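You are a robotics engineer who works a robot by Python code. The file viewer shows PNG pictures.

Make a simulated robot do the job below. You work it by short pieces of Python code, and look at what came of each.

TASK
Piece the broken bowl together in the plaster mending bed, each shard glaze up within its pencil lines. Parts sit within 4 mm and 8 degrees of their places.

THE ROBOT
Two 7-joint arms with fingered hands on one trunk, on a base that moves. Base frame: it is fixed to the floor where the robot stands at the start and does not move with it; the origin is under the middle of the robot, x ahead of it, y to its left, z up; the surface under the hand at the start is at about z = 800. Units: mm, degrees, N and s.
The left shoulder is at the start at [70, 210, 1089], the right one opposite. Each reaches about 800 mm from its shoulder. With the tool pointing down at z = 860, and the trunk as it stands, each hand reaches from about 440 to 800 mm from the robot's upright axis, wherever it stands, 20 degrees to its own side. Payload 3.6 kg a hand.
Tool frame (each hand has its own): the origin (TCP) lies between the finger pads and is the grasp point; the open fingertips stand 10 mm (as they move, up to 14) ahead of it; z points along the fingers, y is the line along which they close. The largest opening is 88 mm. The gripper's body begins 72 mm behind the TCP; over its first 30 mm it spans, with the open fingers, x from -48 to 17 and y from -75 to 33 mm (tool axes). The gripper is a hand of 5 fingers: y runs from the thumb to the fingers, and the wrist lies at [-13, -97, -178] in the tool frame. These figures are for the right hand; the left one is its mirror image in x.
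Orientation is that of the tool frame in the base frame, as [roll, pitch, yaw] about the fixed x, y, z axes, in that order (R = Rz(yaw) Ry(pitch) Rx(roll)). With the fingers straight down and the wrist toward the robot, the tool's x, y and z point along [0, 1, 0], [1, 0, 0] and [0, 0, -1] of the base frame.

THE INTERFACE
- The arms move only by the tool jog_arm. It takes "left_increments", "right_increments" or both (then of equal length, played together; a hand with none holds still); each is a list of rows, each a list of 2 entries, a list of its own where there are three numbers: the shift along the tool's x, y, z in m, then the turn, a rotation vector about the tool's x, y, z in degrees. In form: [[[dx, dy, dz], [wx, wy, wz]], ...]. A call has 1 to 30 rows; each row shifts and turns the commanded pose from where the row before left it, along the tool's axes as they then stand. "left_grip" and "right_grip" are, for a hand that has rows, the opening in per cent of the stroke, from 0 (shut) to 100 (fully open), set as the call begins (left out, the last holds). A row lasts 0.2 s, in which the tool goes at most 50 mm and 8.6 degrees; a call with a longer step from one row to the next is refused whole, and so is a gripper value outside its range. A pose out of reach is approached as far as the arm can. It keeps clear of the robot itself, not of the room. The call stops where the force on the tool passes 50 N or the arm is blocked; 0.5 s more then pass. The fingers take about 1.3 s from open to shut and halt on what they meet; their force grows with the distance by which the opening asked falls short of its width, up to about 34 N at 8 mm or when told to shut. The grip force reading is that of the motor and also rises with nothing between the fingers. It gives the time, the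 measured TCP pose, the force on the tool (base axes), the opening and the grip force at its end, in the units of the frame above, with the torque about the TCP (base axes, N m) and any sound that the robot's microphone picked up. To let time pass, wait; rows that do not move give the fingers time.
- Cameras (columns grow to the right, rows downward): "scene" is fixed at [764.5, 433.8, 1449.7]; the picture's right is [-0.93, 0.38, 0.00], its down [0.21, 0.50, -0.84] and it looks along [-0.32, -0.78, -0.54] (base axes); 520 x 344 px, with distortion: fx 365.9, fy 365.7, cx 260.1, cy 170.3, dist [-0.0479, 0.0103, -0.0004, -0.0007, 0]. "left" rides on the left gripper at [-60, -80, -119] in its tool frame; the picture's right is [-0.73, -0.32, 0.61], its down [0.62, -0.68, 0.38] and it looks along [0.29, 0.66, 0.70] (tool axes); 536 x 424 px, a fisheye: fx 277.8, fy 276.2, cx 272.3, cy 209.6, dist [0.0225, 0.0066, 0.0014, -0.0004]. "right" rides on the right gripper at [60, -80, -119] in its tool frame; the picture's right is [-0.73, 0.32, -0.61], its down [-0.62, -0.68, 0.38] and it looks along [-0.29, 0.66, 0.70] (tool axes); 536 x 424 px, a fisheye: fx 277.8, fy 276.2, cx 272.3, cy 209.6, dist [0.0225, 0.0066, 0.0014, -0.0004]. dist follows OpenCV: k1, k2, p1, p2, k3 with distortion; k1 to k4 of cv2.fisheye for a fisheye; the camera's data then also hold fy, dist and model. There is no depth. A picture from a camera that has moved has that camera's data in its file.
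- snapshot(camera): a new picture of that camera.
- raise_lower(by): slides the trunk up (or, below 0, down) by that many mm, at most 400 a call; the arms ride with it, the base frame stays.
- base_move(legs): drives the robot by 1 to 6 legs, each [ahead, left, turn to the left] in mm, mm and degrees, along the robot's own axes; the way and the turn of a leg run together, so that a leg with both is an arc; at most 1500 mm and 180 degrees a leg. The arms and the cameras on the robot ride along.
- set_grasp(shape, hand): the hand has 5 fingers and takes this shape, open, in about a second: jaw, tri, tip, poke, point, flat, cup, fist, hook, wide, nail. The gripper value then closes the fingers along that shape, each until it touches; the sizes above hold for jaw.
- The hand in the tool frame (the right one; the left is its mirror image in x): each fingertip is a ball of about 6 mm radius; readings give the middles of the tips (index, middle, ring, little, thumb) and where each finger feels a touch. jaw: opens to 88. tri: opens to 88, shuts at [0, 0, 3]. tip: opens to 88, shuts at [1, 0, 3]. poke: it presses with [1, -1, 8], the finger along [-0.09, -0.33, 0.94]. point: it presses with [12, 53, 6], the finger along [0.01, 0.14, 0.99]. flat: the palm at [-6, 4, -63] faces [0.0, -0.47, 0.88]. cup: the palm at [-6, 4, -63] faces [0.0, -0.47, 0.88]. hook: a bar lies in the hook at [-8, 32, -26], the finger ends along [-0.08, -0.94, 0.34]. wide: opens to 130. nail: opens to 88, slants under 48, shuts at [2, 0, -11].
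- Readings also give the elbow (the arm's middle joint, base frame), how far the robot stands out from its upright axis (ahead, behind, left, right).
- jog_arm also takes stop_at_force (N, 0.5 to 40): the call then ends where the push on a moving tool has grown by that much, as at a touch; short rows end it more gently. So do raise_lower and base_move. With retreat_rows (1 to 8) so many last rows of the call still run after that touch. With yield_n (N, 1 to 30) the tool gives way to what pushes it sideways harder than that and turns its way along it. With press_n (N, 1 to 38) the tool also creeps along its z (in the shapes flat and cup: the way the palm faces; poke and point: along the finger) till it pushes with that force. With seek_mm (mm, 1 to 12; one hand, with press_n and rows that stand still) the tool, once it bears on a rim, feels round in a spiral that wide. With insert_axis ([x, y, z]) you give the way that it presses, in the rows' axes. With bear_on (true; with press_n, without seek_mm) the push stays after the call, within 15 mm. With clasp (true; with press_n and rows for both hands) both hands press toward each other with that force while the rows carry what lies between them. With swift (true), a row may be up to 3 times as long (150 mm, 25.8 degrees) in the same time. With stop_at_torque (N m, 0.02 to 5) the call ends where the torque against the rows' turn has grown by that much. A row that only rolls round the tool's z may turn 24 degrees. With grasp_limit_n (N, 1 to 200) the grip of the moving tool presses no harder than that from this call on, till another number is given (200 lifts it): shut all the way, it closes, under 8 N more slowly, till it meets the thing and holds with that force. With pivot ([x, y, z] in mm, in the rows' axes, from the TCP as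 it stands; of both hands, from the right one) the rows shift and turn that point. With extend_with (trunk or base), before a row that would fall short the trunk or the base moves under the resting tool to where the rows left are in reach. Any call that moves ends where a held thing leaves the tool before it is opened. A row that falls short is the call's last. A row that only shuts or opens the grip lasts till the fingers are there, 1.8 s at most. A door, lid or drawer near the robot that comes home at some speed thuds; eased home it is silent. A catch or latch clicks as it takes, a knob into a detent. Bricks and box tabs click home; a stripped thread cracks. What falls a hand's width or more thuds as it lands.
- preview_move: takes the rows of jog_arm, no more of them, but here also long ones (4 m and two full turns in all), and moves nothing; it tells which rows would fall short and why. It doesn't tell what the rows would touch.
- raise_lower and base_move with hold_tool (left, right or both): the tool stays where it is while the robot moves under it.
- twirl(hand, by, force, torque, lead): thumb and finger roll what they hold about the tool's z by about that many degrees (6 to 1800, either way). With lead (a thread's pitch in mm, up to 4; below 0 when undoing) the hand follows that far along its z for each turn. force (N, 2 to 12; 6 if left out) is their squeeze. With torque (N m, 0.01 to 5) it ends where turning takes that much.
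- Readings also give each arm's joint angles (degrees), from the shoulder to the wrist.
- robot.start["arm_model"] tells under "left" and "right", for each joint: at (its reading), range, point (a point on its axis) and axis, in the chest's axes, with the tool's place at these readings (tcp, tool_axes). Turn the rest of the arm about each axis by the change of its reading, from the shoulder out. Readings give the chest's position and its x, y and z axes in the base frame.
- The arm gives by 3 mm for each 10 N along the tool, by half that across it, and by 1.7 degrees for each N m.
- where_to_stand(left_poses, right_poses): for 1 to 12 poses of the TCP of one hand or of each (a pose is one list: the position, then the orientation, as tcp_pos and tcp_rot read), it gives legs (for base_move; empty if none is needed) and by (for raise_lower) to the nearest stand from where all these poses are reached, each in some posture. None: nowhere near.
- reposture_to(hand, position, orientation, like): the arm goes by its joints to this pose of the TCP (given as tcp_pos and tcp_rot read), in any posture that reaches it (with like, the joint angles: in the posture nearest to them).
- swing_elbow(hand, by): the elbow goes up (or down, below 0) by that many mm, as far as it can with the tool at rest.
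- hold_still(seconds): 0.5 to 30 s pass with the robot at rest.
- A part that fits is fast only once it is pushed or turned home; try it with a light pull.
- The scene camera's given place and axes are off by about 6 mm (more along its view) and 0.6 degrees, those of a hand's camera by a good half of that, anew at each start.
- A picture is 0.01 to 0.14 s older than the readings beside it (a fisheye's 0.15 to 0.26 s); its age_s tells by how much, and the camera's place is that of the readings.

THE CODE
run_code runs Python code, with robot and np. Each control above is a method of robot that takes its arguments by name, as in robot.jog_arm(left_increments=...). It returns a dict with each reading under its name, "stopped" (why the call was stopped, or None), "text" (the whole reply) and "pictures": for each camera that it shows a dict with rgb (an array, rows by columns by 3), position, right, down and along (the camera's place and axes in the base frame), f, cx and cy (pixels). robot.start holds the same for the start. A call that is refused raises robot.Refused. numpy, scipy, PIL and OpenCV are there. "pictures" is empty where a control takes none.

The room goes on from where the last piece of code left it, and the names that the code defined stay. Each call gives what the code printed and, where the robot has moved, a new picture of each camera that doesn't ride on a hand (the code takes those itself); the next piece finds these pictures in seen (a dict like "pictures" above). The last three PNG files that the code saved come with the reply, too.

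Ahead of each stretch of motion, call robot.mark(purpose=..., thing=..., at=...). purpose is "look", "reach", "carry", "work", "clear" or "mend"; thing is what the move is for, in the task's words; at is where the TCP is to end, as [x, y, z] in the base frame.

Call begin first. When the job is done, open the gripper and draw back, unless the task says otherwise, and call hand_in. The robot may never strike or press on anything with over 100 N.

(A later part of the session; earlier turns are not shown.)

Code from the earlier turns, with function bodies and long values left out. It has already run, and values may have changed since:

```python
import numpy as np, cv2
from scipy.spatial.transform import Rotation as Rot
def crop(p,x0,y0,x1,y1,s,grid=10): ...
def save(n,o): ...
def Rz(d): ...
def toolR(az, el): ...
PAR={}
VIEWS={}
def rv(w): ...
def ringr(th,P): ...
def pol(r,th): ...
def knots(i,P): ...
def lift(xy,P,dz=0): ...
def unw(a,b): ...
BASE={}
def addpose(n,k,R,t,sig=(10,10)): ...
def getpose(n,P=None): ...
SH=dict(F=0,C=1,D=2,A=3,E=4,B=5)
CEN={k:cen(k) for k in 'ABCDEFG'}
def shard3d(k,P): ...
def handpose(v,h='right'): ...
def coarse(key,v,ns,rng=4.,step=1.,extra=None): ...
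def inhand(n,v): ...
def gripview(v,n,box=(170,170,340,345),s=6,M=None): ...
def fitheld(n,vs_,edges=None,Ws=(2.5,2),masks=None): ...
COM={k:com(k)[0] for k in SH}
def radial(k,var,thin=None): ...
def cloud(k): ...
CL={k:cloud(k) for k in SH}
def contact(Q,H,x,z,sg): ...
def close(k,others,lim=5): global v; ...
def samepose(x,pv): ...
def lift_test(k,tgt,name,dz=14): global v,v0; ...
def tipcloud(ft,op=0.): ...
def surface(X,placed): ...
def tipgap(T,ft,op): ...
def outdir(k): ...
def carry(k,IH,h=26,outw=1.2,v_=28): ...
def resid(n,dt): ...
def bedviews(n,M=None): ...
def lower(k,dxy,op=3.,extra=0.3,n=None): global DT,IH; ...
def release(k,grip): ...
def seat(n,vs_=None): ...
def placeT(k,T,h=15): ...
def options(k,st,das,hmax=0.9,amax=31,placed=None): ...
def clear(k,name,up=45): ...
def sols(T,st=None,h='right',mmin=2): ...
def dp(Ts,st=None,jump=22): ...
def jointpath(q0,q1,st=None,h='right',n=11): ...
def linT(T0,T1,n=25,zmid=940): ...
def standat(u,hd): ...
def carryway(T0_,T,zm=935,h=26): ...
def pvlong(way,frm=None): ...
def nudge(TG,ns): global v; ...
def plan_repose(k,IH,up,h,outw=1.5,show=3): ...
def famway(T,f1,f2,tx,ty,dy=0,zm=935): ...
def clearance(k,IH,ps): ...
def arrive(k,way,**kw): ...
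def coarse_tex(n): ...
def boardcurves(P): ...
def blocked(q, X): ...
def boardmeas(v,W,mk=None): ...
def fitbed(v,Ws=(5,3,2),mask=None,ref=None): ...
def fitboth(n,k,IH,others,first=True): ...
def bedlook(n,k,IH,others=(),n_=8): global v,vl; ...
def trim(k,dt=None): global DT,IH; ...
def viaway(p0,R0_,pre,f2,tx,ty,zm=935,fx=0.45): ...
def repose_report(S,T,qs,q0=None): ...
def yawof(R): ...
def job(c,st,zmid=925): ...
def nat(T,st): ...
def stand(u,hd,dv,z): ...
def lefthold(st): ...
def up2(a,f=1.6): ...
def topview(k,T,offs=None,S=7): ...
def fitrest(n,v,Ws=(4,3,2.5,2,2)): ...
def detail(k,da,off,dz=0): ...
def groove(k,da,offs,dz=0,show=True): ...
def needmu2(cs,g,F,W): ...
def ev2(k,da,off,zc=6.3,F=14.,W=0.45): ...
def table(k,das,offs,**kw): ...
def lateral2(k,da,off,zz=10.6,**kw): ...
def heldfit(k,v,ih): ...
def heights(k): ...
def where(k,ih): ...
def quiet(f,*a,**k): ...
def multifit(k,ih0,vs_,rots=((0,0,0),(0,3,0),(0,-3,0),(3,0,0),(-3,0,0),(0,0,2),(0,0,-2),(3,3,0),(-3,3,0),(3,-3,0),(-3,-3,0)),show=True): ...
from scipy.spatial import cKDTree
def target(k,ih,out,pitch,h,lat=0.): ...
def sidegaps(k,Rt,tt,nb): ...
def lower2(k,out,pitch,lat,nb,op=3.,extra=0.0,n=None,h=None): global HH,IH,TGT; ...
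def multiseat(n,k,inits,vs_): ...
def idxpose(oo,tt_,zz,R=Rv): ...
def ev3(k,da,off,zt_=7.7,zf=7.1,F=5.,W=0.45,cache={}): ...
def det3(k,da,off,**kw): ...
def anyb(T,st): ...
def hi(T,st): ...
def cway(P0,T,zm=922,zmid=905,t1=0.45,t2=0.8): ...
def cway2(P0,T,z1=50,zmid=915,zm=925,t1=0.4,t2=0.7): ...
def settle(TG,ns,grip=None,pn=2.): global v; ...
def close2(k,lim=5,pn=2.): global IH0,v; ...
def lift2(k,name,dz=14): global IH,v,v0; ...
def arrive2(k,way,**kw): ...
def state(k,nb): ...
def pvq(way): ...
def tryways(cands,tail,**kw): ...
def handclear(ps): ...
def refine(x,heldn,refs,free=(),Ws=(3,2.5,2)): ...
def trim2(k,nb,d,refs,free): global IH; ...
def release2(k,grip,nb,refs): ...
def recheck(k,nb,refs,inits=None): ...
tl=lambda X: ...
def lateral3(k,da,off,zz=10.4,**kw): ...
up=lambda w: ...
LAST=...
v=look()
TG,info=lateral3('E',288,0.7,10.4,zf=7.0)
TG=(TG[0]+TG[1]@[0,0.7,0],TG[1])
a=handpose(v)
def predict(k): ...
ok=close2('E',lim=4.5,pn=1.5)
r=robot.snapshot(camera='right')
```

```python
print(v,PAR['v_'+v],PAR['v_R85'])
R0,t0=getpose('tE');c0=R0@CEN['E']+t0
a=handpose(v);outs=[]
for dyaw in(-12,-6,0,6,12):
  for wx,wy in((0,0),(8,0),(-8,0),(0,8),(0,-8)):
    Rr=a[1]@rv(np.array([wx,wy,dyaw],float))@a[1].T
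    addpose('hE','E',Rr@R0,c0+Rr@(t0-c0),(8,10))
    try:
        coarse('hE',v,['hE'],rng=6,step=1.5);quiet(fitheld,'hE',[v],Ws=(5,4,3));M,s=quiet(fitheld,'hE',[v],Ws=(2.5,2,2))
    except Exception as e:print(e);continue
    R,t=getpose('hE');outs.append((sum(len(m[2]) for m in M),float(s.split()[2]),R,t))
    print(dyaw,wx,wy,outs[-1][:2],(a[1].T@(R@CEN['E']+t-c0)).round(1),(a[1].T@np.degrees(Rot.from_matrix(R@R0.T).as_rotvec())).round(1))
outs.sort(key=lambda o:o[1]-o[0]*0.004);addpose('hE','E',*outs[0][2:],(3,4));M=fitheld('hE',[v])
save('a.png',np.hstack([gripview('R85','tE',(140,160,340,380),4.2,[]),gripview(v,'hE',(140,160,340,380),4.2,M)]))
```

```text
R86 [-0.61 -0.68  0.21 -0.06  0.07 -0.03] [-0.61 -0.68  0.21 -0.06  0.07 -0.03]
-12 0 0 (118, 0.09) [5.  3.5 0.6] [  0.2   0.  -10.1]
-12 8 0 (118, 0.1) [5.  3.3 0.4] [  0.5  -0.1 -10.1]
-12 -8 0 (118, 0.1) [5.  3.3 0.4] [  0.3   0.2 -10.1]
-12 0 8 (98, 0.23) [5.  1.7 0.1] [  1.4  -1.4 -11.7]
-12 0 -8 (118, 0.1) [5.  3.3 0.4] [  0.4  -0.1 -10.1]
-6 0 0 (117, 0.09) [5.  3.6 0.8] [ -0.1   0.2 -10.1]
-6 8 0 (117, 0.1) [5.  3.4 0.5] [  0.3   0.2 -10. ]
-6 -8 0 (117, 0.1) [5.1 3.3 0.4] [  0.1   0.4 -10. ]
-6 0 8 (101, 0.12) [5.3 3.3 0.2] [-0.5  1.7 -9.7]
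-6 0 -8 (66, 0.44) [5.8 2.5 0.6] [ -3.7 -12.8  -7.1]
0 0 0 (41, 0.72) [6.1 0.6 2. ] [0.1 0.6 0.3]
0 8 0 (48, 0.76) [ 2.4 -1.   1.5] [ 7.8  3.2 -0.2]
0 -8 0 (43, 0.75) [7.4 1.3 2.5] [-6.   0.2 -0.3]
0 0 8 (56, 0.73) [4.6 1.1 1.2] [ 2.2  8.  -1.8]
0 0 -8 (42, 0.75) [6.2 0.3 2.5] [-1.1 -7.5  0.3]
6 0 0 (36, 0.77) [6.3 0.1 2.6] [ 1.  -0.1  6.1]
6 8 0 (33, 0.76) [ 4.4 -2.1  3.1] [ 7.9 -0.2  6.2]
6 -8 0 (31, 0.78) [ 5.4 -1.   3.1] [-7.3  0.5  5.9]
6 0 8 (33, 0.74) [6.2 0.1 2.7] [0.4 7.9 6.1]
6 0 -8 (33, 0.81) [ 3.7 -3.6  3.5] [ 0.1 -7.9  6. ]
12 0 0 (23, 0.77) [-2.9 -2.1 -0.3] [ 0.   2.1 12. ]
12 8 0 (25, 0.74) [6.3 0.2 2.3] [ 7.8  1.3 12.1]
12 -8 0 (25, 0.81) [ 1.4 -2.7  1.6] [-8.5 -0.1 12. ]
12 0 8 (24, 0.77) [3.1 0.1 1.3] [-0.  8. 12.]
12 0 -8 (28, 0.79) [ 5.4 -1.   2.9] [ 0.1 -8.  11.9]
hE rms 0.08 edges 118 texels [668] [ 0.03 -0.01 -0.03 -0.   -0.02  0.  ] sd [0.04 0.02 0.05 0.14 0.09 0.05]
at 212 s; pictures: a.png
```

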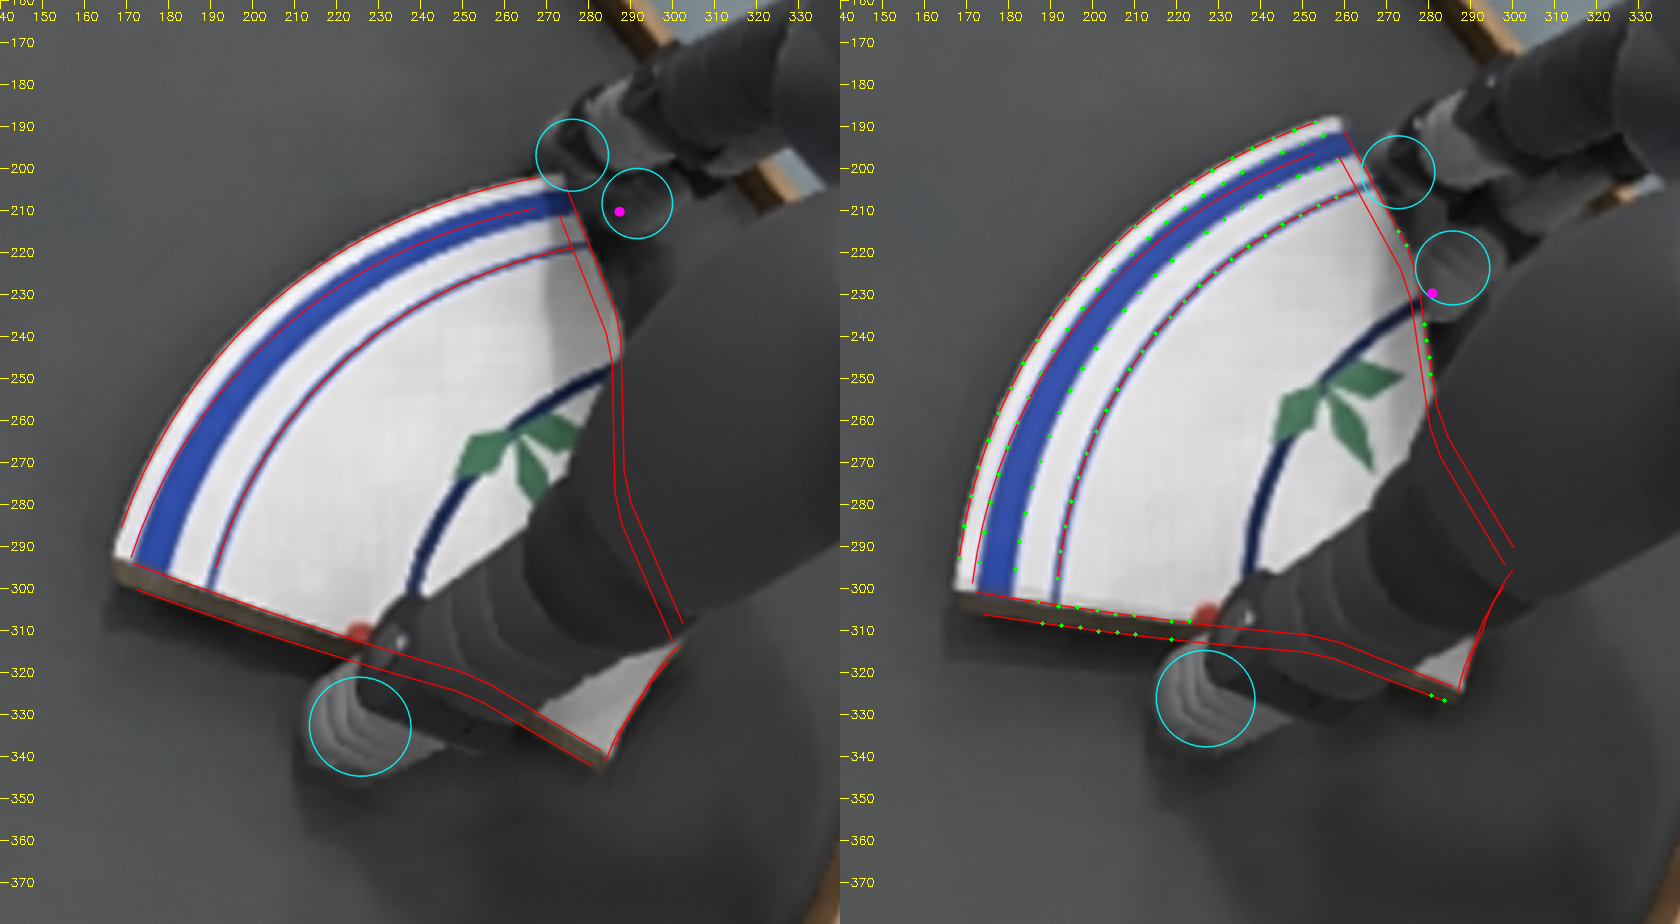

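```python
R,t=getpose('hE');addpose('tE','E',R,t,(4,5));M=fitrest('tE',v,Ws=(2.5,2,2))
cu=shard3d('E',PAR);print({k:x.shape for k,x in cu.items()},COM['E'],CEN['E'],CL['E'][0].shape)
```

```text
tE rms 0.1 118 [-0.02  0.    0.04 -0.07  0.01  0.01] [0.03 0.02 0.04 0.08 0.09 0.05]
{'e_ccw': (27, 3), 'e_ccw_b': (27, 3), 'e_ccw_m': (27, 3), 'e_cw': (27, 3), 'e_cw_b': (27, 3), 'e_cw_m': (27, 3), 'e_in': (10, 3), 'e_in_b': (10, 3), 'e_in_m': (10, 3), 'e_rim': (24, 3), 'e_rim_b': (24, 3), 'e_rim_m': (24, 3), 'thin': (24, 3), 'bin': (24, 3), 'bout': (24, 3), 'band': (24, 3)} [ 2.59 61.52 27.14] [ 2.26 60.96 24.71] (30504, 3)
at 212 s; pictures: none, as the robot has not moved
```

```python
import matplotlib
```

```text
Traceback (most recent call last):
  File "code167", line 2, in <module>
    import matplotlib
ModuleNotFoundError: No module named 'matplotlib'
at 212 s; pictures: none, as the robot has not moved
```

```python
a=handpose(v);R,t=getpose('tE');az0=radial('E','in')[1]['az'];print(radial('E','in')[1],'hand az',yawof(a[1]) if callable(yawof) else None)
c=R@COM['E']+t;o=np.r_[c[:2],PAR['zt'][0]];B=Rz(az0)  # x radial outwards
cu=shard3d('E',PAR)
for e in('e_cw','e_ccw','e_in','e_rim'):
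    X=(cu[e]@R.T+t-o)@B;Xb=(cu[e+'_b']@R.T+t-o)@B
    print(e)
    for i in range(0,len(X)-1,2 if len(X)>12 else 1):
        d=X[i+1]-X[i];n=np.cross(d,X[i]-Xb[i]);n/=np.linalg.norm(n)
        if n[:2]@X[i,:2]<0:n=-n
        print('  top',X[i].round(1),'bot',Xb[i].round(1),'n az',round(np.degrees(np.arctan2(n[1],n[0]))),'el',round(np.degrees(np.arcsin(n[2]))))
print('tips',((np.array(LAST['right_fingertips'])@a[1].T+a[0]-o)@B).round(1))
save('a.png',topview('E',a))
```

```text
{'L': np.float64(78.9), 'thin': np.float64(87.3), 'thrim': np.float64(87.5), 'az': np.float64(84.9), 'dev': np.float64(-4.1), 'zin': np.float64(1.9), 'zrim': np.float64(4.0), 'inner': array([ 0.1,  0.5, -0. , -0.3, -1. ]), 'span': (np.float64(-12.3), np.float64(11.8))} hand az 2.8570881438327427
e_cw
  top [-41.4 -13.    5.9] bot [-44.4 -13.    1.1] n az -108 el 10
  top [-36.6 -14.5   6. ] bot [-39.6 -14.5   1.2] n az -108 el 10
  top [-31.8 -16.    6.1] bot [-34.8 -16.    1.3] n az -108 el 10
  top [-27.  -17.5   6.2] bot [-29.9 -17.5   1.5] n az -108 el 10
  top [-22.2 -19.    6.3] bot [-25.1 -19.    1.6] n az -121 el 17
  top [-16.  -23.2   7. ] bot [-18.9 -23.2   2.2] n az -135 el 23
  top [-12.2 -26.6   7.6] bot [-15.1 -26.6   2.9] n az -135 el 23
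  top [ -8.4 -30.    8.2] bot [-11.3 -29.9   3.5] n az -135 el 23
  top [ -4.6 -33.3   8.9] bot [ -7.5 -33.3   4.2] n az -135 el 23
  top [  1.6 -37.5   9.6] bot [ -1.4 -37.5   4.9] n az -110 el 12
  top [  6.3 -39.2   9.8] bot [  3.4 -39.2   5. ] n az -110 el 12
  top [ 11.1 -40.9   9.9] bot [  8.2 -40.9   5.1] n az -110 el 12
  top [ 15.9 -42.6  10. ] bot [ 13.  -42.6   5.3] n az -110 el 12
e_ccw
  top [-42.5  12.4   5.9] bot [-45.4  12.5   1.1] n az 109 el 12
  top [-37.6  14.1   6. ] bot [-40.6  14.1   1.3] n az 109 el 12
  top [-32.8  15.7   6.2] bot [-35.8  15.7   1.4] n az 109 el 12
  top [-28.   17.4   6.3] bot [-30.9  17.4   1.6] n az 109 el 12
  top [-23.2  19.    6.5] bot [-26.1  19.    1.8] n az 118 el 16
  top [-16.4  22.8   7.1] bot [-19.4  22.8   2.3] n az 126 el 20
  top [-12.1  25.7   7.6] bot [-15.   25.7   2.8] n az 126 el 20
  top [-7.8 28.7  8.1] bot [-10.7  28.7   3.4] n az 126 el 20
  top [-3.5 31.6  8.6] bot [-6.4 31.6  3.9] n az 126 el 20
  top [ 2.9 35.9  9.4] bot [ 0.  36.   4.7] n az 126 el 20
  top [ 7.1 38.7  9.9] bot [ 4.1 38.7  5.2] n az 126 el 20
  top [11.2 41.5 10.4] bot [ 8.3 41.5  5.7] n az 126 el 20
  top [15.3 44.3 10.9] bot [12.4 44.3  6.2] n az 126 el 20
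e_in
  top [-44.3   9.7   5.3] bot [-47.3   9.7   0.6] n az -166 el 31
  top [-44.    7.5   4.9] bot [-47.    7.5   0.1] n az -170 el 31
  top [-43.8   5.3   4.6] bot [-46.8   5.4  -0.2] n az -176 el 32
  top [-43.8   3.2   4.3] bot [-46.8   3.2  -0.4] n az 178 el 32
  top [-43.9   1.    4.2] bot [-46.9   1.   -0.5] n az -170 el 31
  top [-43.6  -1.1   4.2] bot [-46.5  -1.1  -0.5] n az -176 el 32
  top [-43.4  -3.3   4.3] bot [-46.3  -3.3  -0.4] n az 178 el 32
  top [-43.3  -5.5   4.5] bot [-46.3  -5.5  -0.2] n az 176 el 32
  top [-43.3  -7.8   4.9] bot [-46.2  -7.8   0.1] n az 170 el 31
e_rim
  top [23.2 45.2 10.6] bot [19.5 44.8  5.8] n az 35 el -34
  top [26.3 38.2  8.6] bot [22.6 37.9  3.9] n az 30 el -35
  top [28.9 30.9  7. ] bot [25.2 30.7  2.2] n az 24 el -36
  top [30.9 23.4  5.7] bot [27.2 23.2  1. ] n az 17 el -37
  top [32.4 15.7  4.8] bot [28.6 15.6  0. ] n az 11 el -38
  top [33.2  7.8  4.2] bot [29.5  7.8 -0.5] n az 5 el -38
  top [33.5 -0.   4. ] bot [29.8 -0.  -0.8] n az -1 el -38
  top [33.2 -7.9  4.1] bot [29.5 -7.9 -0.6] n az -8 el -38
  top [ 32.3 -15.8   4.6] bot [ 28.6 -15.6  -0.1] n az -14 el -38
  top [ 30.8 -23.5   5.5] bot [ 27.1 -23.3   0.8] n az -20 el -37
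  top [ 28.8 -31.    6.7] bot [ 25.1 -30.7   2. ] n az -27 el -36
  top [ 26.2 -38.3   8.3] bot [ 22.5 -38.    3.6] n az -32 el -35
tips [[  8.5 -51.7   5.4]
 [ -8.  -44.3   6.7]
 [-26.2  -5.5  56.3]
 [-35.8  -6.   60.7]
 [-11.5  37.    6.1]]
at 212 s; pictures: a.png
```

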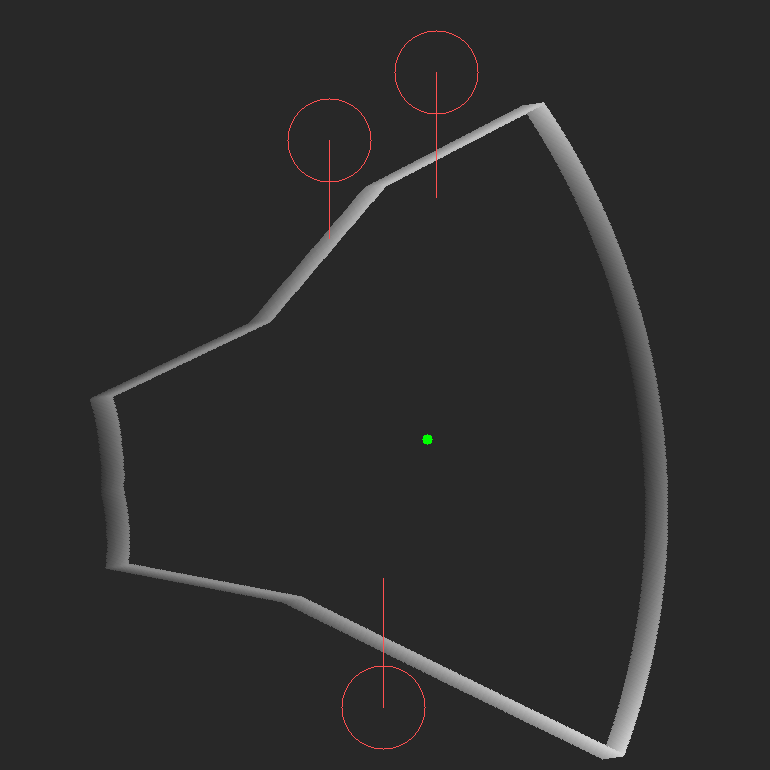

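```python
import types
import time
def dense(k,ds=0.06):
    i=SH[k];a=knots(i,PAR);b=knots(i+1,PAR);th0=PAR[f'c{i}'];th1=PAR[f'c{(i+1)%6}']
    t1=np.linspace(th0[3],unw(th0[3],th1[3]),80);t2=np.linspace(unw(th0[0],th1[0]),th0[0],40)
    ol=np.vstack([a,pol(PAR['bowl'][0],t1),b[::-1],pol(ringr(t2,PAR),t2)]);s=np.r_[0,np.cumsum(np.linalg.norm(np.diff(ol,axis=0),axis=1))];ss=np.arange(0,s[-1],ds)
    xy=np.c_[np.interp(ss,s,ol[:,0]),np.interp(ss,s,ol[:,1])];hs=np.linspace(0,1,70)
    return np.vstack([lift(xy,PAR,h*PAR['bowl'][1]) for h in hs]),np.repeat(hs,len(xy))
print(PAR['rimb'],PAR['bowl'])
def sframe(k='E'):
    R,t=getpose('t'+k);c=R@COM[k]+t;return Rz(radial(k,'in')[1]['az']),np.r_[c[:2],PAR['zt'][0]]
SB,SO=sframe();R,t=getpose('tE');DX,DH=dense('E');DS=(DX@R.T+t-SO)@SB;KD=cKDTree(DS);GS=SB.T@(R@COM['E']+t-SO)
CS=(CL['E'][0]@R.T+t-SO)@SB
GB=SB.T@R@np.array([0,0,-1.])   # gravity in this frame once the shard is in the bowl's attitude
print(GS,GB)
FX=np.array([[0,0,2.4],[7.1,0,3.],[-7.1,0,3.]]);SG=[-1,1,1]
def handS(az,phi,el=0.):return toolR(az,el)@rv(np.array([0,phi,0.]))
def touchS(p,Rh,FX=FX,Q=None):
    Q=(CS-p)@Rh if Q is None else Q;ys=[]
    for f,sg in zip(FX,SG):
        d2=(Q[:,0]-f[0])**2+(Q[:,2]-f[2])**2;m=d2<35
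        if not m.any():return None
        ys.append(sg*(sg*Q[m,1]+np.sqrt(36-d2[m])).max())
    C=FX.copy();C[:,1]=ys;return C@Rh.T+p
def skew(r):return np.array([[0,-r[2],r[1]],[r[2],0,-r[0]],[-r[1],r[0],0]])
def rates(C,y,g,F,cs,W=0.45,split=0.5):
    d,j=KD.query(C);P=DS[j];N=(P-C)/d[:,None];A=np.zeros((12,12));b=np.zeros(12);Js=[];Fs=[]
    for i in range(3):
        r=P[i]-GS;J=np.zeros((3,12));J[:,:3]=np.eye(3);J[:,3:6]=-skew(r);J[:,6+i]=-y
        Fm=-cs[i]*(np.eye(3)-np.outer(N[i],N[i]))@J;Fm[:,9+i]=N[i];A[:3]+=Fm;A[3:6]+=skew(r)@Fm;A[6+i]=N[i]@J;Js.append(J);Fs.append(Fm)
    b[:3]=-W*g;A[9]=y@Fs[0];b[9]=F;A[10]=(1-split)*y@Fs[1]-split*y@Fs[2];A[11,6]=1
    x=np.linalg.solve(A,b);f=np.array([m@x for m in Fs]);s=np.array([J@x for J in Js]);ang=np.degrees(np.arccos(np.clip((f*N).sum(1)/np.linalg.norm(f,axis=1),-1,1)))
    return x,f,s,ang,N,DH[j],d
t0=time.time();res=[]
for az in range(0,360,6):
  for phi in(-20,-10,0,10,20):
    Rh=handS(az,phi);xa=toolR(az,0)[:,0];zmin=6.2-(FX@Rh.T)[:,2].min()
    for dz in(0,1.2):
      Q0=(CS[::3]-[0,0,zmin+dz])@Rh
      for off in np.arange(-20,20.1,1.5):
        p=xa*off+[0,0,zmin+dz];C=touchS(p,Rh,Q=Q0-(xa*off)@Rh)
        if C is None:continue
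        y=Rh[:,1];wd=max(C[1]@y,C[2]@y)-C[0]@y-12
        if wd>86:continue
        a=max(rates(C,y,g,4.5,[13]*3)[3].max() for g in(np.array([0,0,-1.]),GB));res.append((a,az,phi,dz,off,wd))
  if time.time()-t0>100:print('stopped at',az);break
res=np.array(sorted(res));print(time.time()-t0,len(res));np.set_printoptions(linewidth=150);print(res[:50].round(1))
```

```text
[-0.69] [89.71  5.58  0.12 79.4  83.87 87.64]
[0.   0.   3.29] [-0.53  0.   -0.85]
48.94790768623352 14093
[[ 22.2 300.  -10.    0.   -8.   77. ]
 [ 23.9 300.  -10.    0.   -9.5  77.6]
 [ 25.  300.   20.    0.   -2.   76.6]
 [ 25.1 306.   10.    0.   -3.5  77.2]
 [ 25.1 300.   10.    1.2  -2.   75.9]
 [ 25.3 306.  -20.    0.    1.   77.8]
 [ 25.4 300.  -10.    1.2  -0.5  75.9]
 [ 25.5 300.  -20.    0.    1.   77.1]
 [ 25.5 306.    0.    1.2  -3.5  77.3]
 [ 25.6 306.  -10.    0.   -2.   77.9]
 [ 25.7 306.  -10.    0.   -3.5  77.3]
 [ 25.7 300.   10.    1.2  -0.5  77.1]
 [ 25.8 306.    0.    0.   -3.5  77.5]
 [ 25.9 306.    0.    0.   -5.   77. ]
 [ 25.9 300.  -10.    1.2   4.   79. ]
 [ 25.9 306.    0.    0.   -6.5  76.5]
 [ 25.9 300.  -10.    1.2  -2.   74.6]
 [ 25.9 300.  -20.    0.   -0.5  75.2]
 [ 25.9  54.    0.    0.    7.   79.1]
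 [ 25.9 300.  -20.    0.    5.5  79.2]
 [ 26.  300.  -10.    1.2   1.   77.4]
 [ 26.  300.  -10.    1.2   2.5  78.4]
 [ 26.  306.  -10.    0.   -0.5  78.2]
 [ 26.  300.   10.    0.    1.   78.1]
 [ 26.  300.  -20.    0.    4.   78.9]
 [ 26.  300.  -20.    0.    2.5  78.2]
 [ 26.1 300.   10.    0.   -2.   76.5]
 [ 26.1  54.    0.    0.    8.5  79.2]
 [ 26.1 300.   10.    0.   -0.5  77.5]
 [ 26.1 300.   20.    0.   -3.5  75.4]
 [ 26.3 306.    0.    1.2  -2.   77.7]
 [ 26.3 300.    0.    1.2   1.   78.1]
 [ 26.3 300.    0.    1.2   2.5  78.7]
 [ 26.3  54.    0.    0.   10.   78.8]
 [ 26.3 300.  -10.    0.    2.5  78.7]
 [ 26.4 306.  -10.    1.2  -0.5  77.9]
 [ 26.4 300.  -10.    0.    4.   79.3]
 [ 26.4 300.    0.    1.2  -0.5  77.1]
 [ 26.4 300.  -10.    0.    1.   77.9]
 [ 26.4 300.  -10.    0.   -0.5  76.6]
 [ 26.4 306.  -20.    0.   -0.5  77.9]
 [ 26.5 300.  -20.    0.   -2.   74.5]
 [ 26.5 300.  -10.    0.   -5.   75.8]
 [ 26.6 300.    0.    0.    1.   78.4]
 [ 26.7 306.   10.    0.   -5.   76.8]
 [ 27.  300.  -10.    0.   -6.5  76.4]
 [ 27.  306.    0.    1.2  -5.   76.8]
 [ 27.  300.    0.    1.2   4.   79. ]
 [ 27.1 300.  -10.    1.2  -3.5  75.3]
 [ 27.1 300.    0.    0.   -9.5  77.7]]
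at 212 s; pictures: none, as the robot has not moved
```

```python
for az in range(0,360,6):
    m=res[:,1]==az
    if m.any() and res[m][0,0]<36:print(res[m][0].round(1))
def evalS(az,phi,off,dz,el=0.,F=4.5,FX=FX,det=False):
    Rh=handS(az,phi,el);xa=toolR(az,0)[:,0];p=xa*off+[0,0,10];C=touchS(p,Rh,FX)
    if C is None:return None
    for it in range(2):
        p=p+[0,0,6.2+dz-C[:,2].min()];C=touchS(p,Rh,FX)
        if C is None:return None
    y=Rh[:,1];wd=max(C[1]@y,C[2]@y)-C[0]@y-12;o=[rates(C,y,g,F,[13]*3) for g in(np.array([0,0,-1.]),GB)]
    if det:
        print('az',az,'phi',phi,'off',off,'dz',dz,'el',el,'wd',round(wd,1),'ang',o[0][3].round(),o[1][3].round(),'h',o[0][5].round(2))
        for i in range(3):print('   c',C[i].round(1),'n az',round(np.degrees(np.arctan2(-o[0][4][i,1],-o[0][4][i,0]))),'el',round(np.degrees(np.arcsin(-o[0][4][i,2]))),'f',o[0][1][i].round(2),'slip',o[0][2][i].round(2))
    return max(a[3].max() for a in o),wd,C,y
evalS(300,-10,-8,0,det=True);evalS(300,0,-2,0,det=True);evalS(306,0,-4,0,det=True);evalS(54,0,8,0,det=True);evalS(288,0,0.7,0.9,det=True)
t0=time.time();r2=[]
for az in(66,69,72,75,78):
  for phi in(-25,-15,-7,0,7,15,25):
    for el in(0,2):
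      for dz in(0,1):
        for off in np.arange(-13,0,1.):
            e=evalS(az,phi,off,dz,el)
            if e and e[1]<87:r2.append((e[0],az,phi,off,dz,el,e[1]))
r2=np.array(sorted(r2));print(time.time()-t0);print(r2[:25].round(1))
```

```text
[34.3  0.   0.   0.  -3.5 76.1]
[34.   6.  10.   0.  11.5 75.8]
[ 32.6  12.  -20.    0.  -18.5  52.4]
[ 28.8  18.  -20.    0.  -20.   51.3]
[ 29.3  24.  -20.    0.  -14.   57. ]
[ 28.6  30.  -20.    0.  -11.   60.5]
[ 29.   36.  -20.    0.   -9.5  63.4]
[ 29.7  42.  -20.    0.   -6.5  67.7]
[31.5 48.   0.   0.  11.5 81.8]
[25.9 54.   0.   0.   7.  79.1]
[31.4 60.   0.   0.  11.5 78.8]
[34.6 66.  20.   1.2 -3.5 81.6]
[ 34.2 102.  -20.    0.    4.   72.4]
[ 34.6 108.   10.    0.   -3.5  82.7]
[ 28.9 114.   10.    0.    1.   80.3]
[ 28.2 120.   10.    0.    2.5  79.9]
[ 31.2 126.    0.    1.2   4.   79. ]
[ 30.4 132.    0.    0.   -0.5  74.6]
[ 31.2 138.    0.    0.   -3.5  71.6]
[ 29.4 144.    0.    1.2  13.   85.6]
[ 28.2 150.    0.    0.   13.   81.9]
[ 29.5 156.    0.    1.2   8.5  79. ]
[ 33.  162.    0.    0.    5.5  80. ]
[ 33.3 168.    0.    0.    2.5  80.2]
[ 35.4 174.    0.    0.   -0.5  79.6]
[ 35.2 180.    0.    0.    1.   77. ]
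[ 35.9 186.    0.    0.    1.   78.6]
[ 34.4 192.    0.    0.   -2.   79.4]
[ 33.  198.    0.    0.   -5.   79.7]
[ 30.8 204.    0.    0.   -9.5  81.4]
[ 27.9 210.    0.    0.  -14.   83.3]
[ 28.4 216.    0.    0.  -12.5  85.3]
[ 31.1 222.    0.    0.    2.5  72.6]
[ 30.6 228.    0.    0.    1.   73.9]
[ 32.1 234.   10.    1.2  -2.   77. ]
[ 33.  240.    0.    1.2  -5.   81.6]
[ 29.3 246.  -10.    0.   -3.5  84.2]
[ 33.8 276.    0.    0.    7.   85.1]
[ 33.6 282.  -20.    1.2  17.5  85.7]
[ 29.8 288.  -20.    1.2  13.   82.2]
[ 27.3 294.  -20.    1.2   7.   78.7]
[ 22.2 300.  -10.    0.   -8.   77. ]
[ 25.1 306.   10.    0.   -3.5  77.2]
[ 29.3 312.   20.    0.    5.5  70.8]
[ 28.4 318.   20.    0.    8.5  66.2]
[ 28.2 324.   20.    0.   10.   63. ]
[ 29.3 330.   20.    0.   13.   59. ]
[ 28.2 336.   20.    0.   14.5  56.8]
[ 27.6 342.   20.    0.   19.   52.2]
[ 34.  348.    0.    0.    2.5  81. ]
[ 34.2 354.    0.    0.    7.   79.6]
az 300 phi -10 off -8 dz 0 el 0.0 wd 77.0 ang [22. 21. 19.] [22. 20. 18.] h [1.   0.7  0.48]
   c [-24.1  24.9   8. ] n az 110 el 14 f [ 2.23 -3.91  0.41] slip [-0.07  0.01 -0.11]
   c [ 26.3 -48.7   6.2] n az -40 el -26 f [-2.28  1.28  0.34] slip [0.04 0.01 0.06]
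   c [  9.3 -47.2   8.7] n az -110 el 11 f [ 0.04  2.62 -0.31] slip [ 0.06 -0.02 -0.01]
az 300 phi 0 off -2 dz 0 el 0.0 wd 76.4 ang [26. 32. 26.] [26. 32. 24.] h [0.43 1.   0.  ]
   c [-19.1  29.1   6.8] n az 126 el 20 f [ 2.27 -3.89  0.43] slip [-0.    0.06 -0.14]
   c [ 30.4 -42.4   6.2] n az -29 el -25 f [-1.84  1.53 -0.26] slip [ 0.02 -0.05  0.09]
   c [ 19.  -51.    6.2] n az -101 el 7 f [-0.42  2.35  0.28] slip [ 0.07 -0.02 -0.04]
az 306 phi 0 off -4 dz 0 el 0.0 wd 77.4 ang [26. 15. 15.] [26. 15. 16.] h [0.55 1.   0.41]
   c [-23.6  25.7   6.8] n az 126 el 21 f [ 2.66 -3.63  0.45] slip [-0.03  0.04 -0.14]
   c [ 32.1 -38.9   6.2] n az -25 el -16 f [-2.05  1.29  0.14] slip [ 0.   -0.03  0.04]
   c [ 23.2 -50.8   6.2] n az -72 el -12 f [-0.6   2.34 -0.13] slip [-0.01 -0.01  0.05]
az 54 phi 0 off 8 dz 0 el 0.0 wd 79.2 ang [25. 18. 21.] [26. 18. 21.] h [0.88 0.09 0.97]
   c [-27.2 -23.9   6.8] n az -108 el 10 f [2.74 3.57 0.41] slip [-0.12  0.02 -0.09]
   c [20.6 54.1  6.2] n az 71 el -11 f [-0.82 -2.18 -0.27] slip [0.01 0.01 0.05]
   c [30.  42.8  6.2] n az 31 el -28 f [-1.92 -1.38  0.31] slip [0.02 0.03 0.06]
az 288 phi 0 off 0.7 dz 0.9 el 0.0 wd 80.0 ang [31. 21. 30.] [30. 19. 27.] h [0.41 0.67 0.14]
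   c [-10.6  34.9   7.7] n az 126 el 21 f [ 1.33 -4.3   0.34] slip [ 0.06  0.11 -0.13]
   c [ 24.6 -50.4   7.1] n az -64 el -15 f [-1.18  1.98 -0.2 ] slip [ 0.02 -0.01  0.06]
   c [  8.6 -47.2   7.1] n az -110 el 11 f [-0.14  2.32  0.3 ] slip [ 0.06 -0.03 -0.05]
14.049708366394043
[[ 23.2  75.   25.  -12.    1.    0.   86.6]
 [ 23.5  78.   25.   -7.    0.    0.   86.2]
 [ 23.6  78.   25.   -6.    0.    0.   86.7]
 [ 23.8  72.   25.   -9.    1.    2.   86.6]
 [ 24.1  72.   25.  -10.    1.    0.   86.6]
 [ 24.8  72.    7.   -8.    1.    2.   86.8]
 [ 25.2  78.   25.   -7.    0.    2.   86.9]
 [ 25.7  75.   25.   -6.    0.    2.   85.3]
 [ 26.7  72.   -7.   -7.    1.    2.   86.9]
 [ 27.1  72.  -25.  -11.    1.    0.   86.8]
 [ 27.3  75.   25.   -6.    1.    2.   85.7]
 [ 27.3  72.  -25.   -5.    0.    2.   86.8]
 [ 27.3  78.   25.   -8.    0.    0.   85.6]
 [ 27.7  75.   25.   -7.    1.    2.   85. ]
 [ 28.   75.   25.   -7.    0.    2.   84.6]
 [ 28.6  78.   25.   -8.    1.    2.   86.6]
 [ 28.7  72.   25.   -9.    0.    0.   86.2]
 [ 28.8  78.   25.   -8.    0.    2.   86.2]
 [ 28.8  78.   25.   -9.    0.    0.   84.8]
 [ 29.   75.   25.   -8.    0.    0.   83.2]
 [ 29.   75.   25.   -8.    1.    0.   83.5]
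 [ 29.   72.   15.   -8.    1.    2.   86.3]
 [ 29.   75.   25.   -7.    0.    0.   83.8]
 [ 29.6  75.   25.   -5.    0.    2.   85.9]
 [ 29.6  78.   25.   -5.    0.    0.   86.8]]
at 212 s; pictures: none, as the robot has not moved
```

```python
for nm,p in VIEWS.items():
    rd=p.get('read')
    if not rd or p.get('cam')!='right' or rd.get('right_finger_force',0)<1.5:continue
    tc=rd.get('right_touch');ft=np.array(rd['right_fingertips'])
    if not tc:continue
    ids=[i for i in range(5) if tc[i] is not None]
    if 4 not in ids or len(ids)<2:continue
    P={i:np.array(tc[i]) for i in ids};N={i:(P[i]-ft[i])/np.linalg.norm(P[i]-ft[i]) for i in ids};m=np.mean([P[i] for i in ids if i!=4],0);u=(m-P[4])/np.linalg.norm(m-P[4])
    an=lambda a,b:round(float(np.degrees(np.arccos(a@b))))
    nf=np.sum([N[i] for i in ids if i!=4],0);nf/=np.linalg.norm(nf)
    print(nm,rd['time'],rd['right_shape'],'F',rd['right_finger_force'],'z',round(rd['right_tcp_pos'][2]),'w',rd['right_gripper_width'],'thumb',an(N[4],u),(N[4]-u*(N[4]@u)).round(2)[[0,2]],'fingers',an(nf,-u),[(i,N[i].round(2)[[0,2]].tolist()) for i in ids if i!=4],'r',[round(float(np.linalg.norm(P[i]-ft[i])),1) for i in ids])
```

```text
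R7 17.9 tri F 7.9 z 827 w 51.0 thumb 15 [-0.26 -0.07] fingers 6 [(0, [-0.66, 0.1]), (1, [0.75, -0.02])] r [5.1, 5.2, 5.8]
R11 25.1 tri F 5.2 z 818 w 43.0 thumb 2 [0.04 0.02] fingers 7 [(0, [-0.07, -0.05]), (1, [0.21, -0.16])] r [4.2, 4.3, 2.6]
R12 26.6 tri F 5.0 z 836 w 43.0 thumb 12 [-0.21 -0.05] fingers 16 [(0, [0.11, -0.25]), (1, [0.29, -0.08])] r [3.5, 5.2, 4.6]
R13 31.7 tri F 5.4 z 870 w 42.4 thumb 13 [-0.19  0.13] fingers 4 [(0, [-0.06, -0.04]), (1, [0.17, 0.06])] r [5.0, 5.3, 3.3]
R14 33.2 tri F 4.4 z 853 w 42.3 thumb 71 [0.09 0.94] fingers 12 [(0, [0.05, 0.12]), (1, [0.32, 0.17])] r [4.3, 3.4, 3.3]
R20 63.7 tri F 5.7 z 817 w 73.4 thumb 41 [-0.45  0.47] fingers 12 [(0, [-0.07, -0.11]), (1, [0.0, 0.51])] r [5.3, 4.7, 4.9]
R25 72.5 tri F 5.0 z 817 w 73.1 thumb 17 [ 0.16 -0.24] fingers 12 [(0, [-0.28, -0.25]), (1, [0.1, -0.1])] r [3.6, 3.8, 3.3]
R26 74.0 tri F 5.4 z 832 w 72.1 thumb 1 [0.01 0.02] fingers 17 [(0, [-0.31, -0.13]), (1, [-0.12, -0.21])] r [4.5, 4.2, 4.2]
R27 79.9 tri F 5.1 z 894 w 72.4 thumb 15 [-0.16  0.21] fingers 23 [(0, [0.08, -0.39]), (1, [0.14, -0.31])] r [5.1, 4.2, 3.8]
R28 81.2 tri F 5.0 z 881 w 71.5 thumb 11 [-0.11  0.15] fingers 18 [(0, [0.4, 0.0]), (1, [0.14, -0.17])] r [3.7, 3.5, 4.6]
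R33 92.1 tri F 5.0 z 816 w 70.7 thumb 40 [ 0.62 -0.18] fingers 24 [(0, [0.08, 0.13]), (1, [0.31, 0.53])] r [3.7, 3.6, 5.0]
R34 93.5 tri F 4.9 z 830 w 71.3 thumb 19 [ 0.28 -0.15] fingers 17 [(0, [0.07, -0.33]), (1, [0.44, 0.37])] r [3.1, 4.0, 4.4]
R35 98.3 tri F 4.4 z 895 w 70.0 thumb 21 [ 0.35 -0.03] fingers 10 [(0, [0.13, -0.05]), (1, [0.12, 0.27])] r [3.7, 4.1, 4.9]
R36 99.9 tri F 5.1 z 878 w 69.8 thumb 20 [ 0.34 -0.04] fingers 17 [(0, [0.2, 0.11]), (1, [0.18, 0.28])] r [4.4, 4.6, 4.7]
R37 100.7 tri F 4.9 z 879 w 69.6 thumb 21 [ 0.36 -0.04] fingers 23 [(0, [0.24, 0.22]), (1, [0.4, 0.17])] r [3.7, 4.2, 5.0]
R48 134.7 tri F 4.9 z 817 w 27.4 thumb 37 [0.23 0.56] fingers 10 [(0, [0.09, 0.04]), (1, [0.07, 0.32])] r [4.6, 5.4, 4.9]
R49 136.6 tri F 11.9 z 828 w 18.8 thumb 127 [0.27 0.73] fingers 6 [(0, [0.12, 0.09]), (1, [0.18, 0.39])] r [3.4, 3.9, 9.5]
R50 138.1 tri F 12.5 z 828 w 18.8 thumb 128 [0.16 0.76] fingers 16 [(0, [0.22, 0.14]), (1, [0.28, 0.46])] r [3.6, 3.9, 9.1]
R51 144.3 tri F 12.0 z 884 w 18.8 thumb 119 [0.36 0.78] fingers 18 [(0, [0.1, -0.05]), (1, [0.54, 0.49])] r [3.9, 4.1, 9.1]
R61 162.8 tri F 5.0 z 818 w 57.8 thumb 20 [0.02 0.35] fingers 43 [(0, [-0.09, 0.2]), (1, [-0.54, 0.78])] r [4.4, 4.6, 5.0]
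R62 164.4 tri F 5.2 z 830 w 57.7 thumb 9 [0.01 0.15] fingers 16 [(0, [0.0, 0.06]), (1, [-0.42, 0.22])] r [4.7, 4.5, 4.5]
R63 169.5 tri F 5.2 z 905 w 57.5 thumb 28 [-0.29  0.37] fingers 8 [(0, [0.17, -0.04]), (1, [-0.45, 0.08])] r [4.6, 3.6, 4.1]
R64 170.8 tri F 5.2 z 903 w 57.5 thumb 21 [-0.15  0.33] fingers 9 [(0, [0.08, -0.03]), (1, [-0.27, -0.18])] r [3.9, 3.4, 4.6]
R65 172.4 tri F 5.0 z 889 w 57.5 thumb 8 [-0.12 -0.06] fingers 11 [(0, [0.32, -0.07]), (1, [-0.35, -0.3])] r [4.1, 3.4, 4.7]
R66 173.0 tri F 4.8 z 889 w 57.5 thumb 12 [-0.09  0.19] fingers 2 [(0, [0.24, -0.1]), (1, [-0.27, 0.03])] r [3.8, 3.3, 4.2]
R71 183.9 tri F 4.6 z 817 w 61.8 thumb 17 [0.28 0.09] fingers 87 [(1, [-0.48, 0.86])] r [5.5, 5.9]
R72 184.9 tri F 5.1 z 817 w 59.2 thumb 23 [0.37 0.14] fingers 29 [(0, [0.24, 0.17]), (1, [-0.32, 0.69])] r [5.4, 4.3, 4.8]
R73 186.4 tri F 5.1 z 830 w 57.4 thumb 19 [0.31 0.07] fingers 18 [(0, [0.24, 0.21]), (1, [-0.04, 0.32])] r [6.1, 4.7, 3.6]
R74 191.0 tri F 5.4 z 896 w 55.8 thumb 20 [0.23 0.26] fingers 22 [(0, [0.19, 0.13]), (1, [0.5, 0.12])] r [4.7, 3.4, 5.6]
R75 192.3 tri F 5.2 z 884 w 55.5 thumb 22 [0.28 0.23] fingers 21 [(0, [0.1, 0.23]), (1, [0.52, 0.03])] r [4.9, 3.1, 5.3]
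R76 193.0 tri F 5.0 z 884 w 55.5 thumb 21 [0.33 0.14] fingers 13 [(0, [0.16, 0.17]), (1, [0.23, 0.03])] r [5.1, 3.1, 4.9]
R77 193.7 tri F 5.3 z 883 w 55.5 thumb 24 [0.16 0.37] fingers 19 [(0, [0.12, 0.22]), (1, [0.45, 0.03])] r [5.8, 3.4, 4.7]
at 212 s; pictures: none, as the robot has not moved
```

```python
KEEP={n:(BASE[n],PAR[n].copy()) for n in('hC','hB','hD','hA','hE') if n in BASE}
def gripang(k,ih,vw,F=5.):
    global DS,DH,KD,GS
    old=(DS,DH,KD,GS)
    try:
        if k not in DEN:X,H=dense(k,0.1);DEN[k]=(X,H,cKDTree(X))
        DS,DH,KD=DEN[k];GS=COM[k];ft=np.array(VIEWS[vw]['read']['right_fingertips'])[[4,0,1]];C=(ft-ih[1])@ih[0];y=ih[0].T@[0,1,0];g=ih[0].T@handpose(vw)[1].T@[0,0,-1.]
        d=KD.query(C)[0]
        for it in range(4):
            dd,j=KD.query(C);n=(DS[j]-C)/dd[:,None];C=C+((dd-5.)/(n@y))[:,None]*y
        x,f,s,ang,N,h,_=rates(C,y,g,F,[13]*3);return ang.round(),h.round(2),d.round(1),(ih[0]@x[:3]).round(2),np.degrees(ih[0]@x[3:6]).round(2)
    finally:DS,DH,KD,GS=old
DEN={}
for k,vs_ in(('C',['R28','R27','R26']),('B',['R37','R36','R35','R34']),('D',['R66','R65','R64','R63','R62']),('A',['R77','R76','R75','R74','R73'])):
    n='h'+k
    try:
        ih=inhand(n,vs_[0]);ih0=None
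        for vw in vs_:
            quiet(multifit,k,ih,[vw],rots=((0,0,0),(0,3,0),(0,-3,0)),show=False);M,s=quiet(fitheld,n,[vw]);ih=inhand(n,vw);ih0=ih0 or ih
            print(k,vw,VIEWS[vw]['read']['time'],s.split()[2],'d',(ih[0]@COM[k]+ih[1]-ih0[0]@COM[k]-ih0[1]).round(1),np.degrees(Rot.from_matrix(ih[0]@ih0[0].T).as_rotvec()).round(1),*gripang(k,ih,vw))
    except Exception as e:print(k,repr(e))
for n,(b,p) in KEEP.items():BASE[n]=b;PAR[n]=p
```

```text
C R28 81.2 0.34 d [0. 0. 0.] [0. 0. 0.] [11. 12. 12.] [0.59 0.   0.  ] [4.4 3.9 2.9] [-0.04 -0.01  0.04] [-0.04  0.06 -0.  ]
C R27 79.9 0.46 d [0.5 0.7 0.2] [-1.1 -2.8  0.7] [11. 21. 14.] [0.52 0.   0.  ] [4.3 3.  2.5] [-0.03 -0.01  0.01] [-0.08  0.11 -0.01]
C R26 74.0 0.1 d [ 0.5  0.7 -0.3] [-0.2  0.   0. ] [14. 13. 13.] [0.25 0.   0.  ] [3.9 3.6 3.7] [-0.05 -0.02  0.04] [-0.06  0.02 -0.01]
B R37 100.7 0.12 d [ 0. -0. -0.] [0. 0. 0.] [17. 22. 20.] [0.29 0.13 0.19] [4.8 3.7 4.2] [ 0.06 -0.03  0.07] [-0.02 -0.08  0.02]
B R36 99.9 0.12 d [-0.2  0.1  0.1] [ 0.   0.1 -0.2] [17. 21. 20.] [0.32 0.16 0.2 ] [4.8 3.6 4.1] [ 0.06 -0.03  0.06] [-0.02 -0.07  0.03]
B R35 98.3 0.12 d [-0.2  0.2  0.1] [-0.   0.1 -0.3] [18. 21. 20.] [0.32 0.16 0.2 ] [4.9 3.5 4. ] [ 0.06 -0.03  0.06] [-0.02 -0.07  0.03]
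B R34 93.5 0.11 d [-0.7  0.5 -0.8] [-0.8  0.7 -0. ] [19. 17. 20.] [0.26 0.   0.  ] [5.  2.8 3.3] [ 0.08 -0.03  0.04] [-0.04  0.08  0.03]
D R66 173.0 0.15 d [0. 0. 0.] [0. 0. 0.] [ 8. 10.  7.] [0.59 0.68 0.75] [4.4 2.8 3.1] [-0.02 -0.    0.05] [-0.03 -0.13  0.01]
D R65 172.4 0.15 d [ 0. -0. -0.] [ 0. -0.  0.] [8. 9. 6.] [0.58 0.7  0.75] [4.4 2.9 3.1] [-0.02 -0.    0.05] [-0.04 -0.12  0.01]
D R64 170.8 0.13 d [-0.  0. -0.] [ 0.1 -0.1 -0. ] [ 8. 10.  6.] [0.57 0.68 0.74] [4.4 2.8 3.1] [-0.02 -0.    0.05] [-0.04 -0.15  0.01]
D R63 169.5 0.14 d [-0.  0. -0.] [ 0.  -0.2  0. ] [ 8. 10.  6.] [0.58 0.68 0.74] [4.5 2.8 3.1] [-0.03 -0.    0.05] [-0.03 -0.15  0.  ]
D R62 164.4 0.15 d [ 0.7 -0.4 -0.6] [ 0.2  0.5 -0.1] [10. 10.  8.] [0.41 0.71 0.86] [3.9 3.8 5. ] [-0.03 -0.01  0.06] [-0.05 -0.17 -0.  ]
A R77 193.7 0.15 d [0. 0. 0.] [0. 0. 0.] [14. 20. 13.] [0.72 0.86 0.59] [4.9 4.3 2.8] [ 0.04 -0.02  0.07] [-0.02 -0.14  0.03]
A R76 193.0 0.15 d [-0.  0.  0.] [ 0. -0. -0.] [14. 21. 13.] [0.72 0.86 0.59] [4.9 4.3 2.8] [ 0.04 -0.02  0.07] [-0.02 -0.14  0.02]
A R75 192.3 0.15 d [-0.  0. -0.] [ 0.1 -0.2 -0. ] [13. 21. 13.] [0.71 0.86 0.58] [4.9 4.3 2.8] [ 0.04 -0.02  0.07] [-0.02 -0.13  0.02]
A R74 191.0 0.11 d [-0.3 -0.1 -0.1] [-0.2 -0.3 -0.5] [14. 20. 13.] [0.74 0.8  0.51] [4.7 4.4 2.8] [ 0.04 -0.02  0.06] [-0.01 -0.12  0.03]
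A R73 186.4 0.1 d [-0.8 -0.2 -0.9] [-0.2  2.7  0.1] [16. 20. 14.] [0.35 0.75 0.54] [4.3 4.9 3.5] [ 0.05 -0.02  0.07] [-0.03 -0.14  0.04]
at 212 s; pictures: none, as the robot has not moved
```

```python
from scipy.optimize import minimize,linprog
# split the dense outline into facets
i_=SH['E'];ka=knots(i_,PAR);kb=knots(i_+1,PAR)
def segd(P,a,b):
    d=b-a;s=np.clip((P-a)@d/(d@d),0,1);return np.linalg.norm(P-a-s[:,None]*d,axis=1)
FAC={}
for nm,kk in(('ccw',ka),('cw',kb)):
    for j in range(3):FAC[f'{nm}{j}']=segd(DX[:,:2],kk[j],kk[j+1])<0.04
FAC['rim']=np.hypot(*DX[:,:2].T)>PAR['bowl'][0]-0.03
FK={n:(cKDTree(DS[m]),DS[m],DH[m]) for n,m in FAC.items()}
for n,(kd,X,H) in FK.items():print(n,X[H==0][[0,-1]].round(1).tolist())
def slide(c,y,sg,Re):
    """move ball centre c along -sg*y till it is Re from the shard"""
    for it in range(40):
        d=KD.query(c)[0]
        if d-Re<0.01:return c
        c=c-sg*y*(d-Re)
    return c
def grasp(az,off,phi,el,zt=6.0,Re=4.5,F=5.,det=False):
    Rh=handS(az,phi,el);y=Rh[:,1];p=toolR(az,0)[:,0]*off
    C0=np.array([[0,-60,2.4],[7.1,60,3.],[-7.1,60,3.]])@Rh.T+p;C0[:,2]+=zt-C0[0,2]-20*y[2]
    C=np.array([slide(C0[i],y,SG[i],Re) for i in range(3)]);C6=np.array([slide(C0[i],y,SG[i],6.) for i in range(3)])
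    cs=[]
    for i in range(3):
        got=[]
        for n,(kd,X,H) in FK.items():
            d,j=kd.query(C[i])
            if d<Re+0.35:
                nn=(X[j]-C[i])/d
                if all(nn@g<0.995 for g in got):got.append(nn);cs.append((i,n,X[j],nn,H[j]))
    if len({c[0] for c in cs})<3:return None
    def feas(mu,g):
        cols=[];own=[]
        for i,n,P,nn,h in cs:
            a=np.cross(nn,[0,0,1.]);a/=np.linalg.norm(a);b=np.cross(nn,a)
            for th in np.arange(16)*np.pi/8:
                f=nn+mu*(a*np.cos(th)+b*np.sin(th));cols.append(np.r_[f,np.cross(P-GS,f),(f@y)*(i==0),(f@y)*((i==1)*1.-(i==2))])
        A=np.array(cols).T;return linprog(np.zeros(A.shape[1]),A_eq=A[:7],b_eq=np.r_[-0.45*g,0,0,0,F],A_ub=[A[7],-A[7]],b_ub=[0.15*F]*2).status==0
    out=[]
    for g in(np.array([0,0,-1.]),GB):
        lo,hi_=5,45
        for it in range(7):
            m=(lo+hi_)/2
            if feas(np.tan(np.radians(m)),g):hi_=m
            else:lo=m
        out.append(hi_)
    if det:
        print((az,off,phi,el,zt),'need',np.round(out,1),'first touch y',((C6-p)@y).round(1))
        for i,n,P,nn,h in cs:print('   ',i,n,'c',C[i].round(1),'p',P.round(1),'n az',round(np.degrees(np.arctan2(-nn[1],-nn[0]))),'el',round(np.degrees(np.arcsin(-nn[2]))),'h',round(h,2))
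    return max(out),C6,Rh,p
for a_ in((303,-7,0,0),(303,-8,0,1),(303,-9,0,1),(305,-8,0,1),(305,-9,5,1),(305,-9,-5,1)):grasp(*a_,det=True)
```

```text
ccw0 [[-47.8, 11.8, 1.1], [-23.7, 20.0, 1.9]]
ccw1 [[-23.8, 19.9, 1.9], [-2.1, 34.7, 4.4]]
ccw2 [[-2.1, 34.7, 4.4], [18.5, 48.5, 6.9]]
cw0 [[-22.7, -19.9, 1.7], [-46.8, -12.3, 1.1]]
cw1 [[-3.8, -36.8, 4.9], [-22.8, -19.9, 1.7]]
cw2 [[20.1, -45.2, 5.5], [-3.8, -36.8, 4.9]]
rim [[18.5, 48.5, 7.0], [20.1, -45.2, 5.5]]
(303, -7, 0, 0, 6.0) need [25.6 25.6] first touch y [-34.7  52.8  50.5]
    0 ccw0 c [-23.9  23.9   6. ] p [-22.4  19.7   5.1] n az 109 el 12 h 0.68
    0 ccw1 c [-23.9  23.9   6. ] p [-21.4  20.5   4.4] n az 126 el 20 h 0.52
    1 rim c [ 27.8 -42.6   5.4] p [ 24.4 -40.6   7.5] n az -30 el -28 h 0.71
    2 cw2 c [ 14.3 -48.    5.4] p [ 15.8 -43.7   5.4] n az -110 el 0 h 0.0
(303, -8, 0, 1, 6.0) need [27.2 27.2] first touch y [-34.7  54.3  49. ]
    0 ccw0 c [-24.8  23.5   6.1] p [-23.4  19.4   5.2] n az 109 el 12 h 0.71
    0 ccw1 c [-24.8  23.5   6.1] p [-22.2  19.9   4.5] n az 126 el 20 h 0.55
    1 rim c [ 27.7 -44.4   7. ] p [ 24.4 -42.2   9.1] n az -33 el -28 h 0.96
    2 cw2 c [ 12.6 -47.1   6.9] p [ 14.1 -42.9   6. ] n az -110 el 12 h 0.14
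(303, -9, 0, 1, 6.0) need [26.6 26.9] first touch y [-35.   54.8  47.7]
    0 ccw0 c [-25.8  23.2   6.1] p [-24.3  19.    5.2] n az 109 el 12 h 0.72
    1 rim c [ 27.1 -45.3   7. ] p [ 23.8 -43.1   9.1] n az -33 el -28 h 0.9
    2 cw2 c [ 11.  -46.5   6.9] p [ 12.5 -42.4   6. ] n az -109 el 12 h 0.14
(305, -8, 0, 1, 6.0) need [26.2 25.9] first touch y [-35.3  53.4  50.8]
    0 ccw0 c [-26.   23.1   6.1] p [-24.5  18.9   5.2] n az 109 el 12 h 0.72
    1 rim c [ 28.8 -42.6   7. ] p [ 25.2 -40.6   8.9] n az -30 el -25 h 1.0
    2 cw2 c [ 15.2 -48.    6.9] p [ 16.7 -43.9   6. ] n az -110 el 12 h 0.13
(305, -9, 5, 1, 6.0) need [25. 25.] first touch y [-35.5  54.   50. ]
    0 ccw0 c [-26.7  22.9   6.1] p [-25.3  18.7   5.2] n az 109 el 12 h 0.72
    1 rim c [ 28.5 -43.6   7.6] p [ 24.8 -41.6   9.2] n az -29 el -20 h 1.0
    2 cw2 c [ 14.2 -47.8   6.3] p [ 15.6 -43.6   5.4] n az -110 el 12 h 0.0
(305, -9, -5, 1, 6.0) need [25.  25.3] first touch y [-35.7  53.6  48.9]
    0 ccw0 c [-27.1  22.7   6.1] p [-25.7  18.5   5.2] n az 109 el 12 h 0.72
    1 rim c [ 27.8 -43.6   6.4] p [ 24.4 -41.5   8.5] n az -31 el -29 h 0.87
    2 cw2 c [ 13.1 -47.1   7.5] p [ 14.5 -43.    6.6] n az -109 el 12 h 0.28
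at 212 s; pictures: none, as the robot has not moved
```

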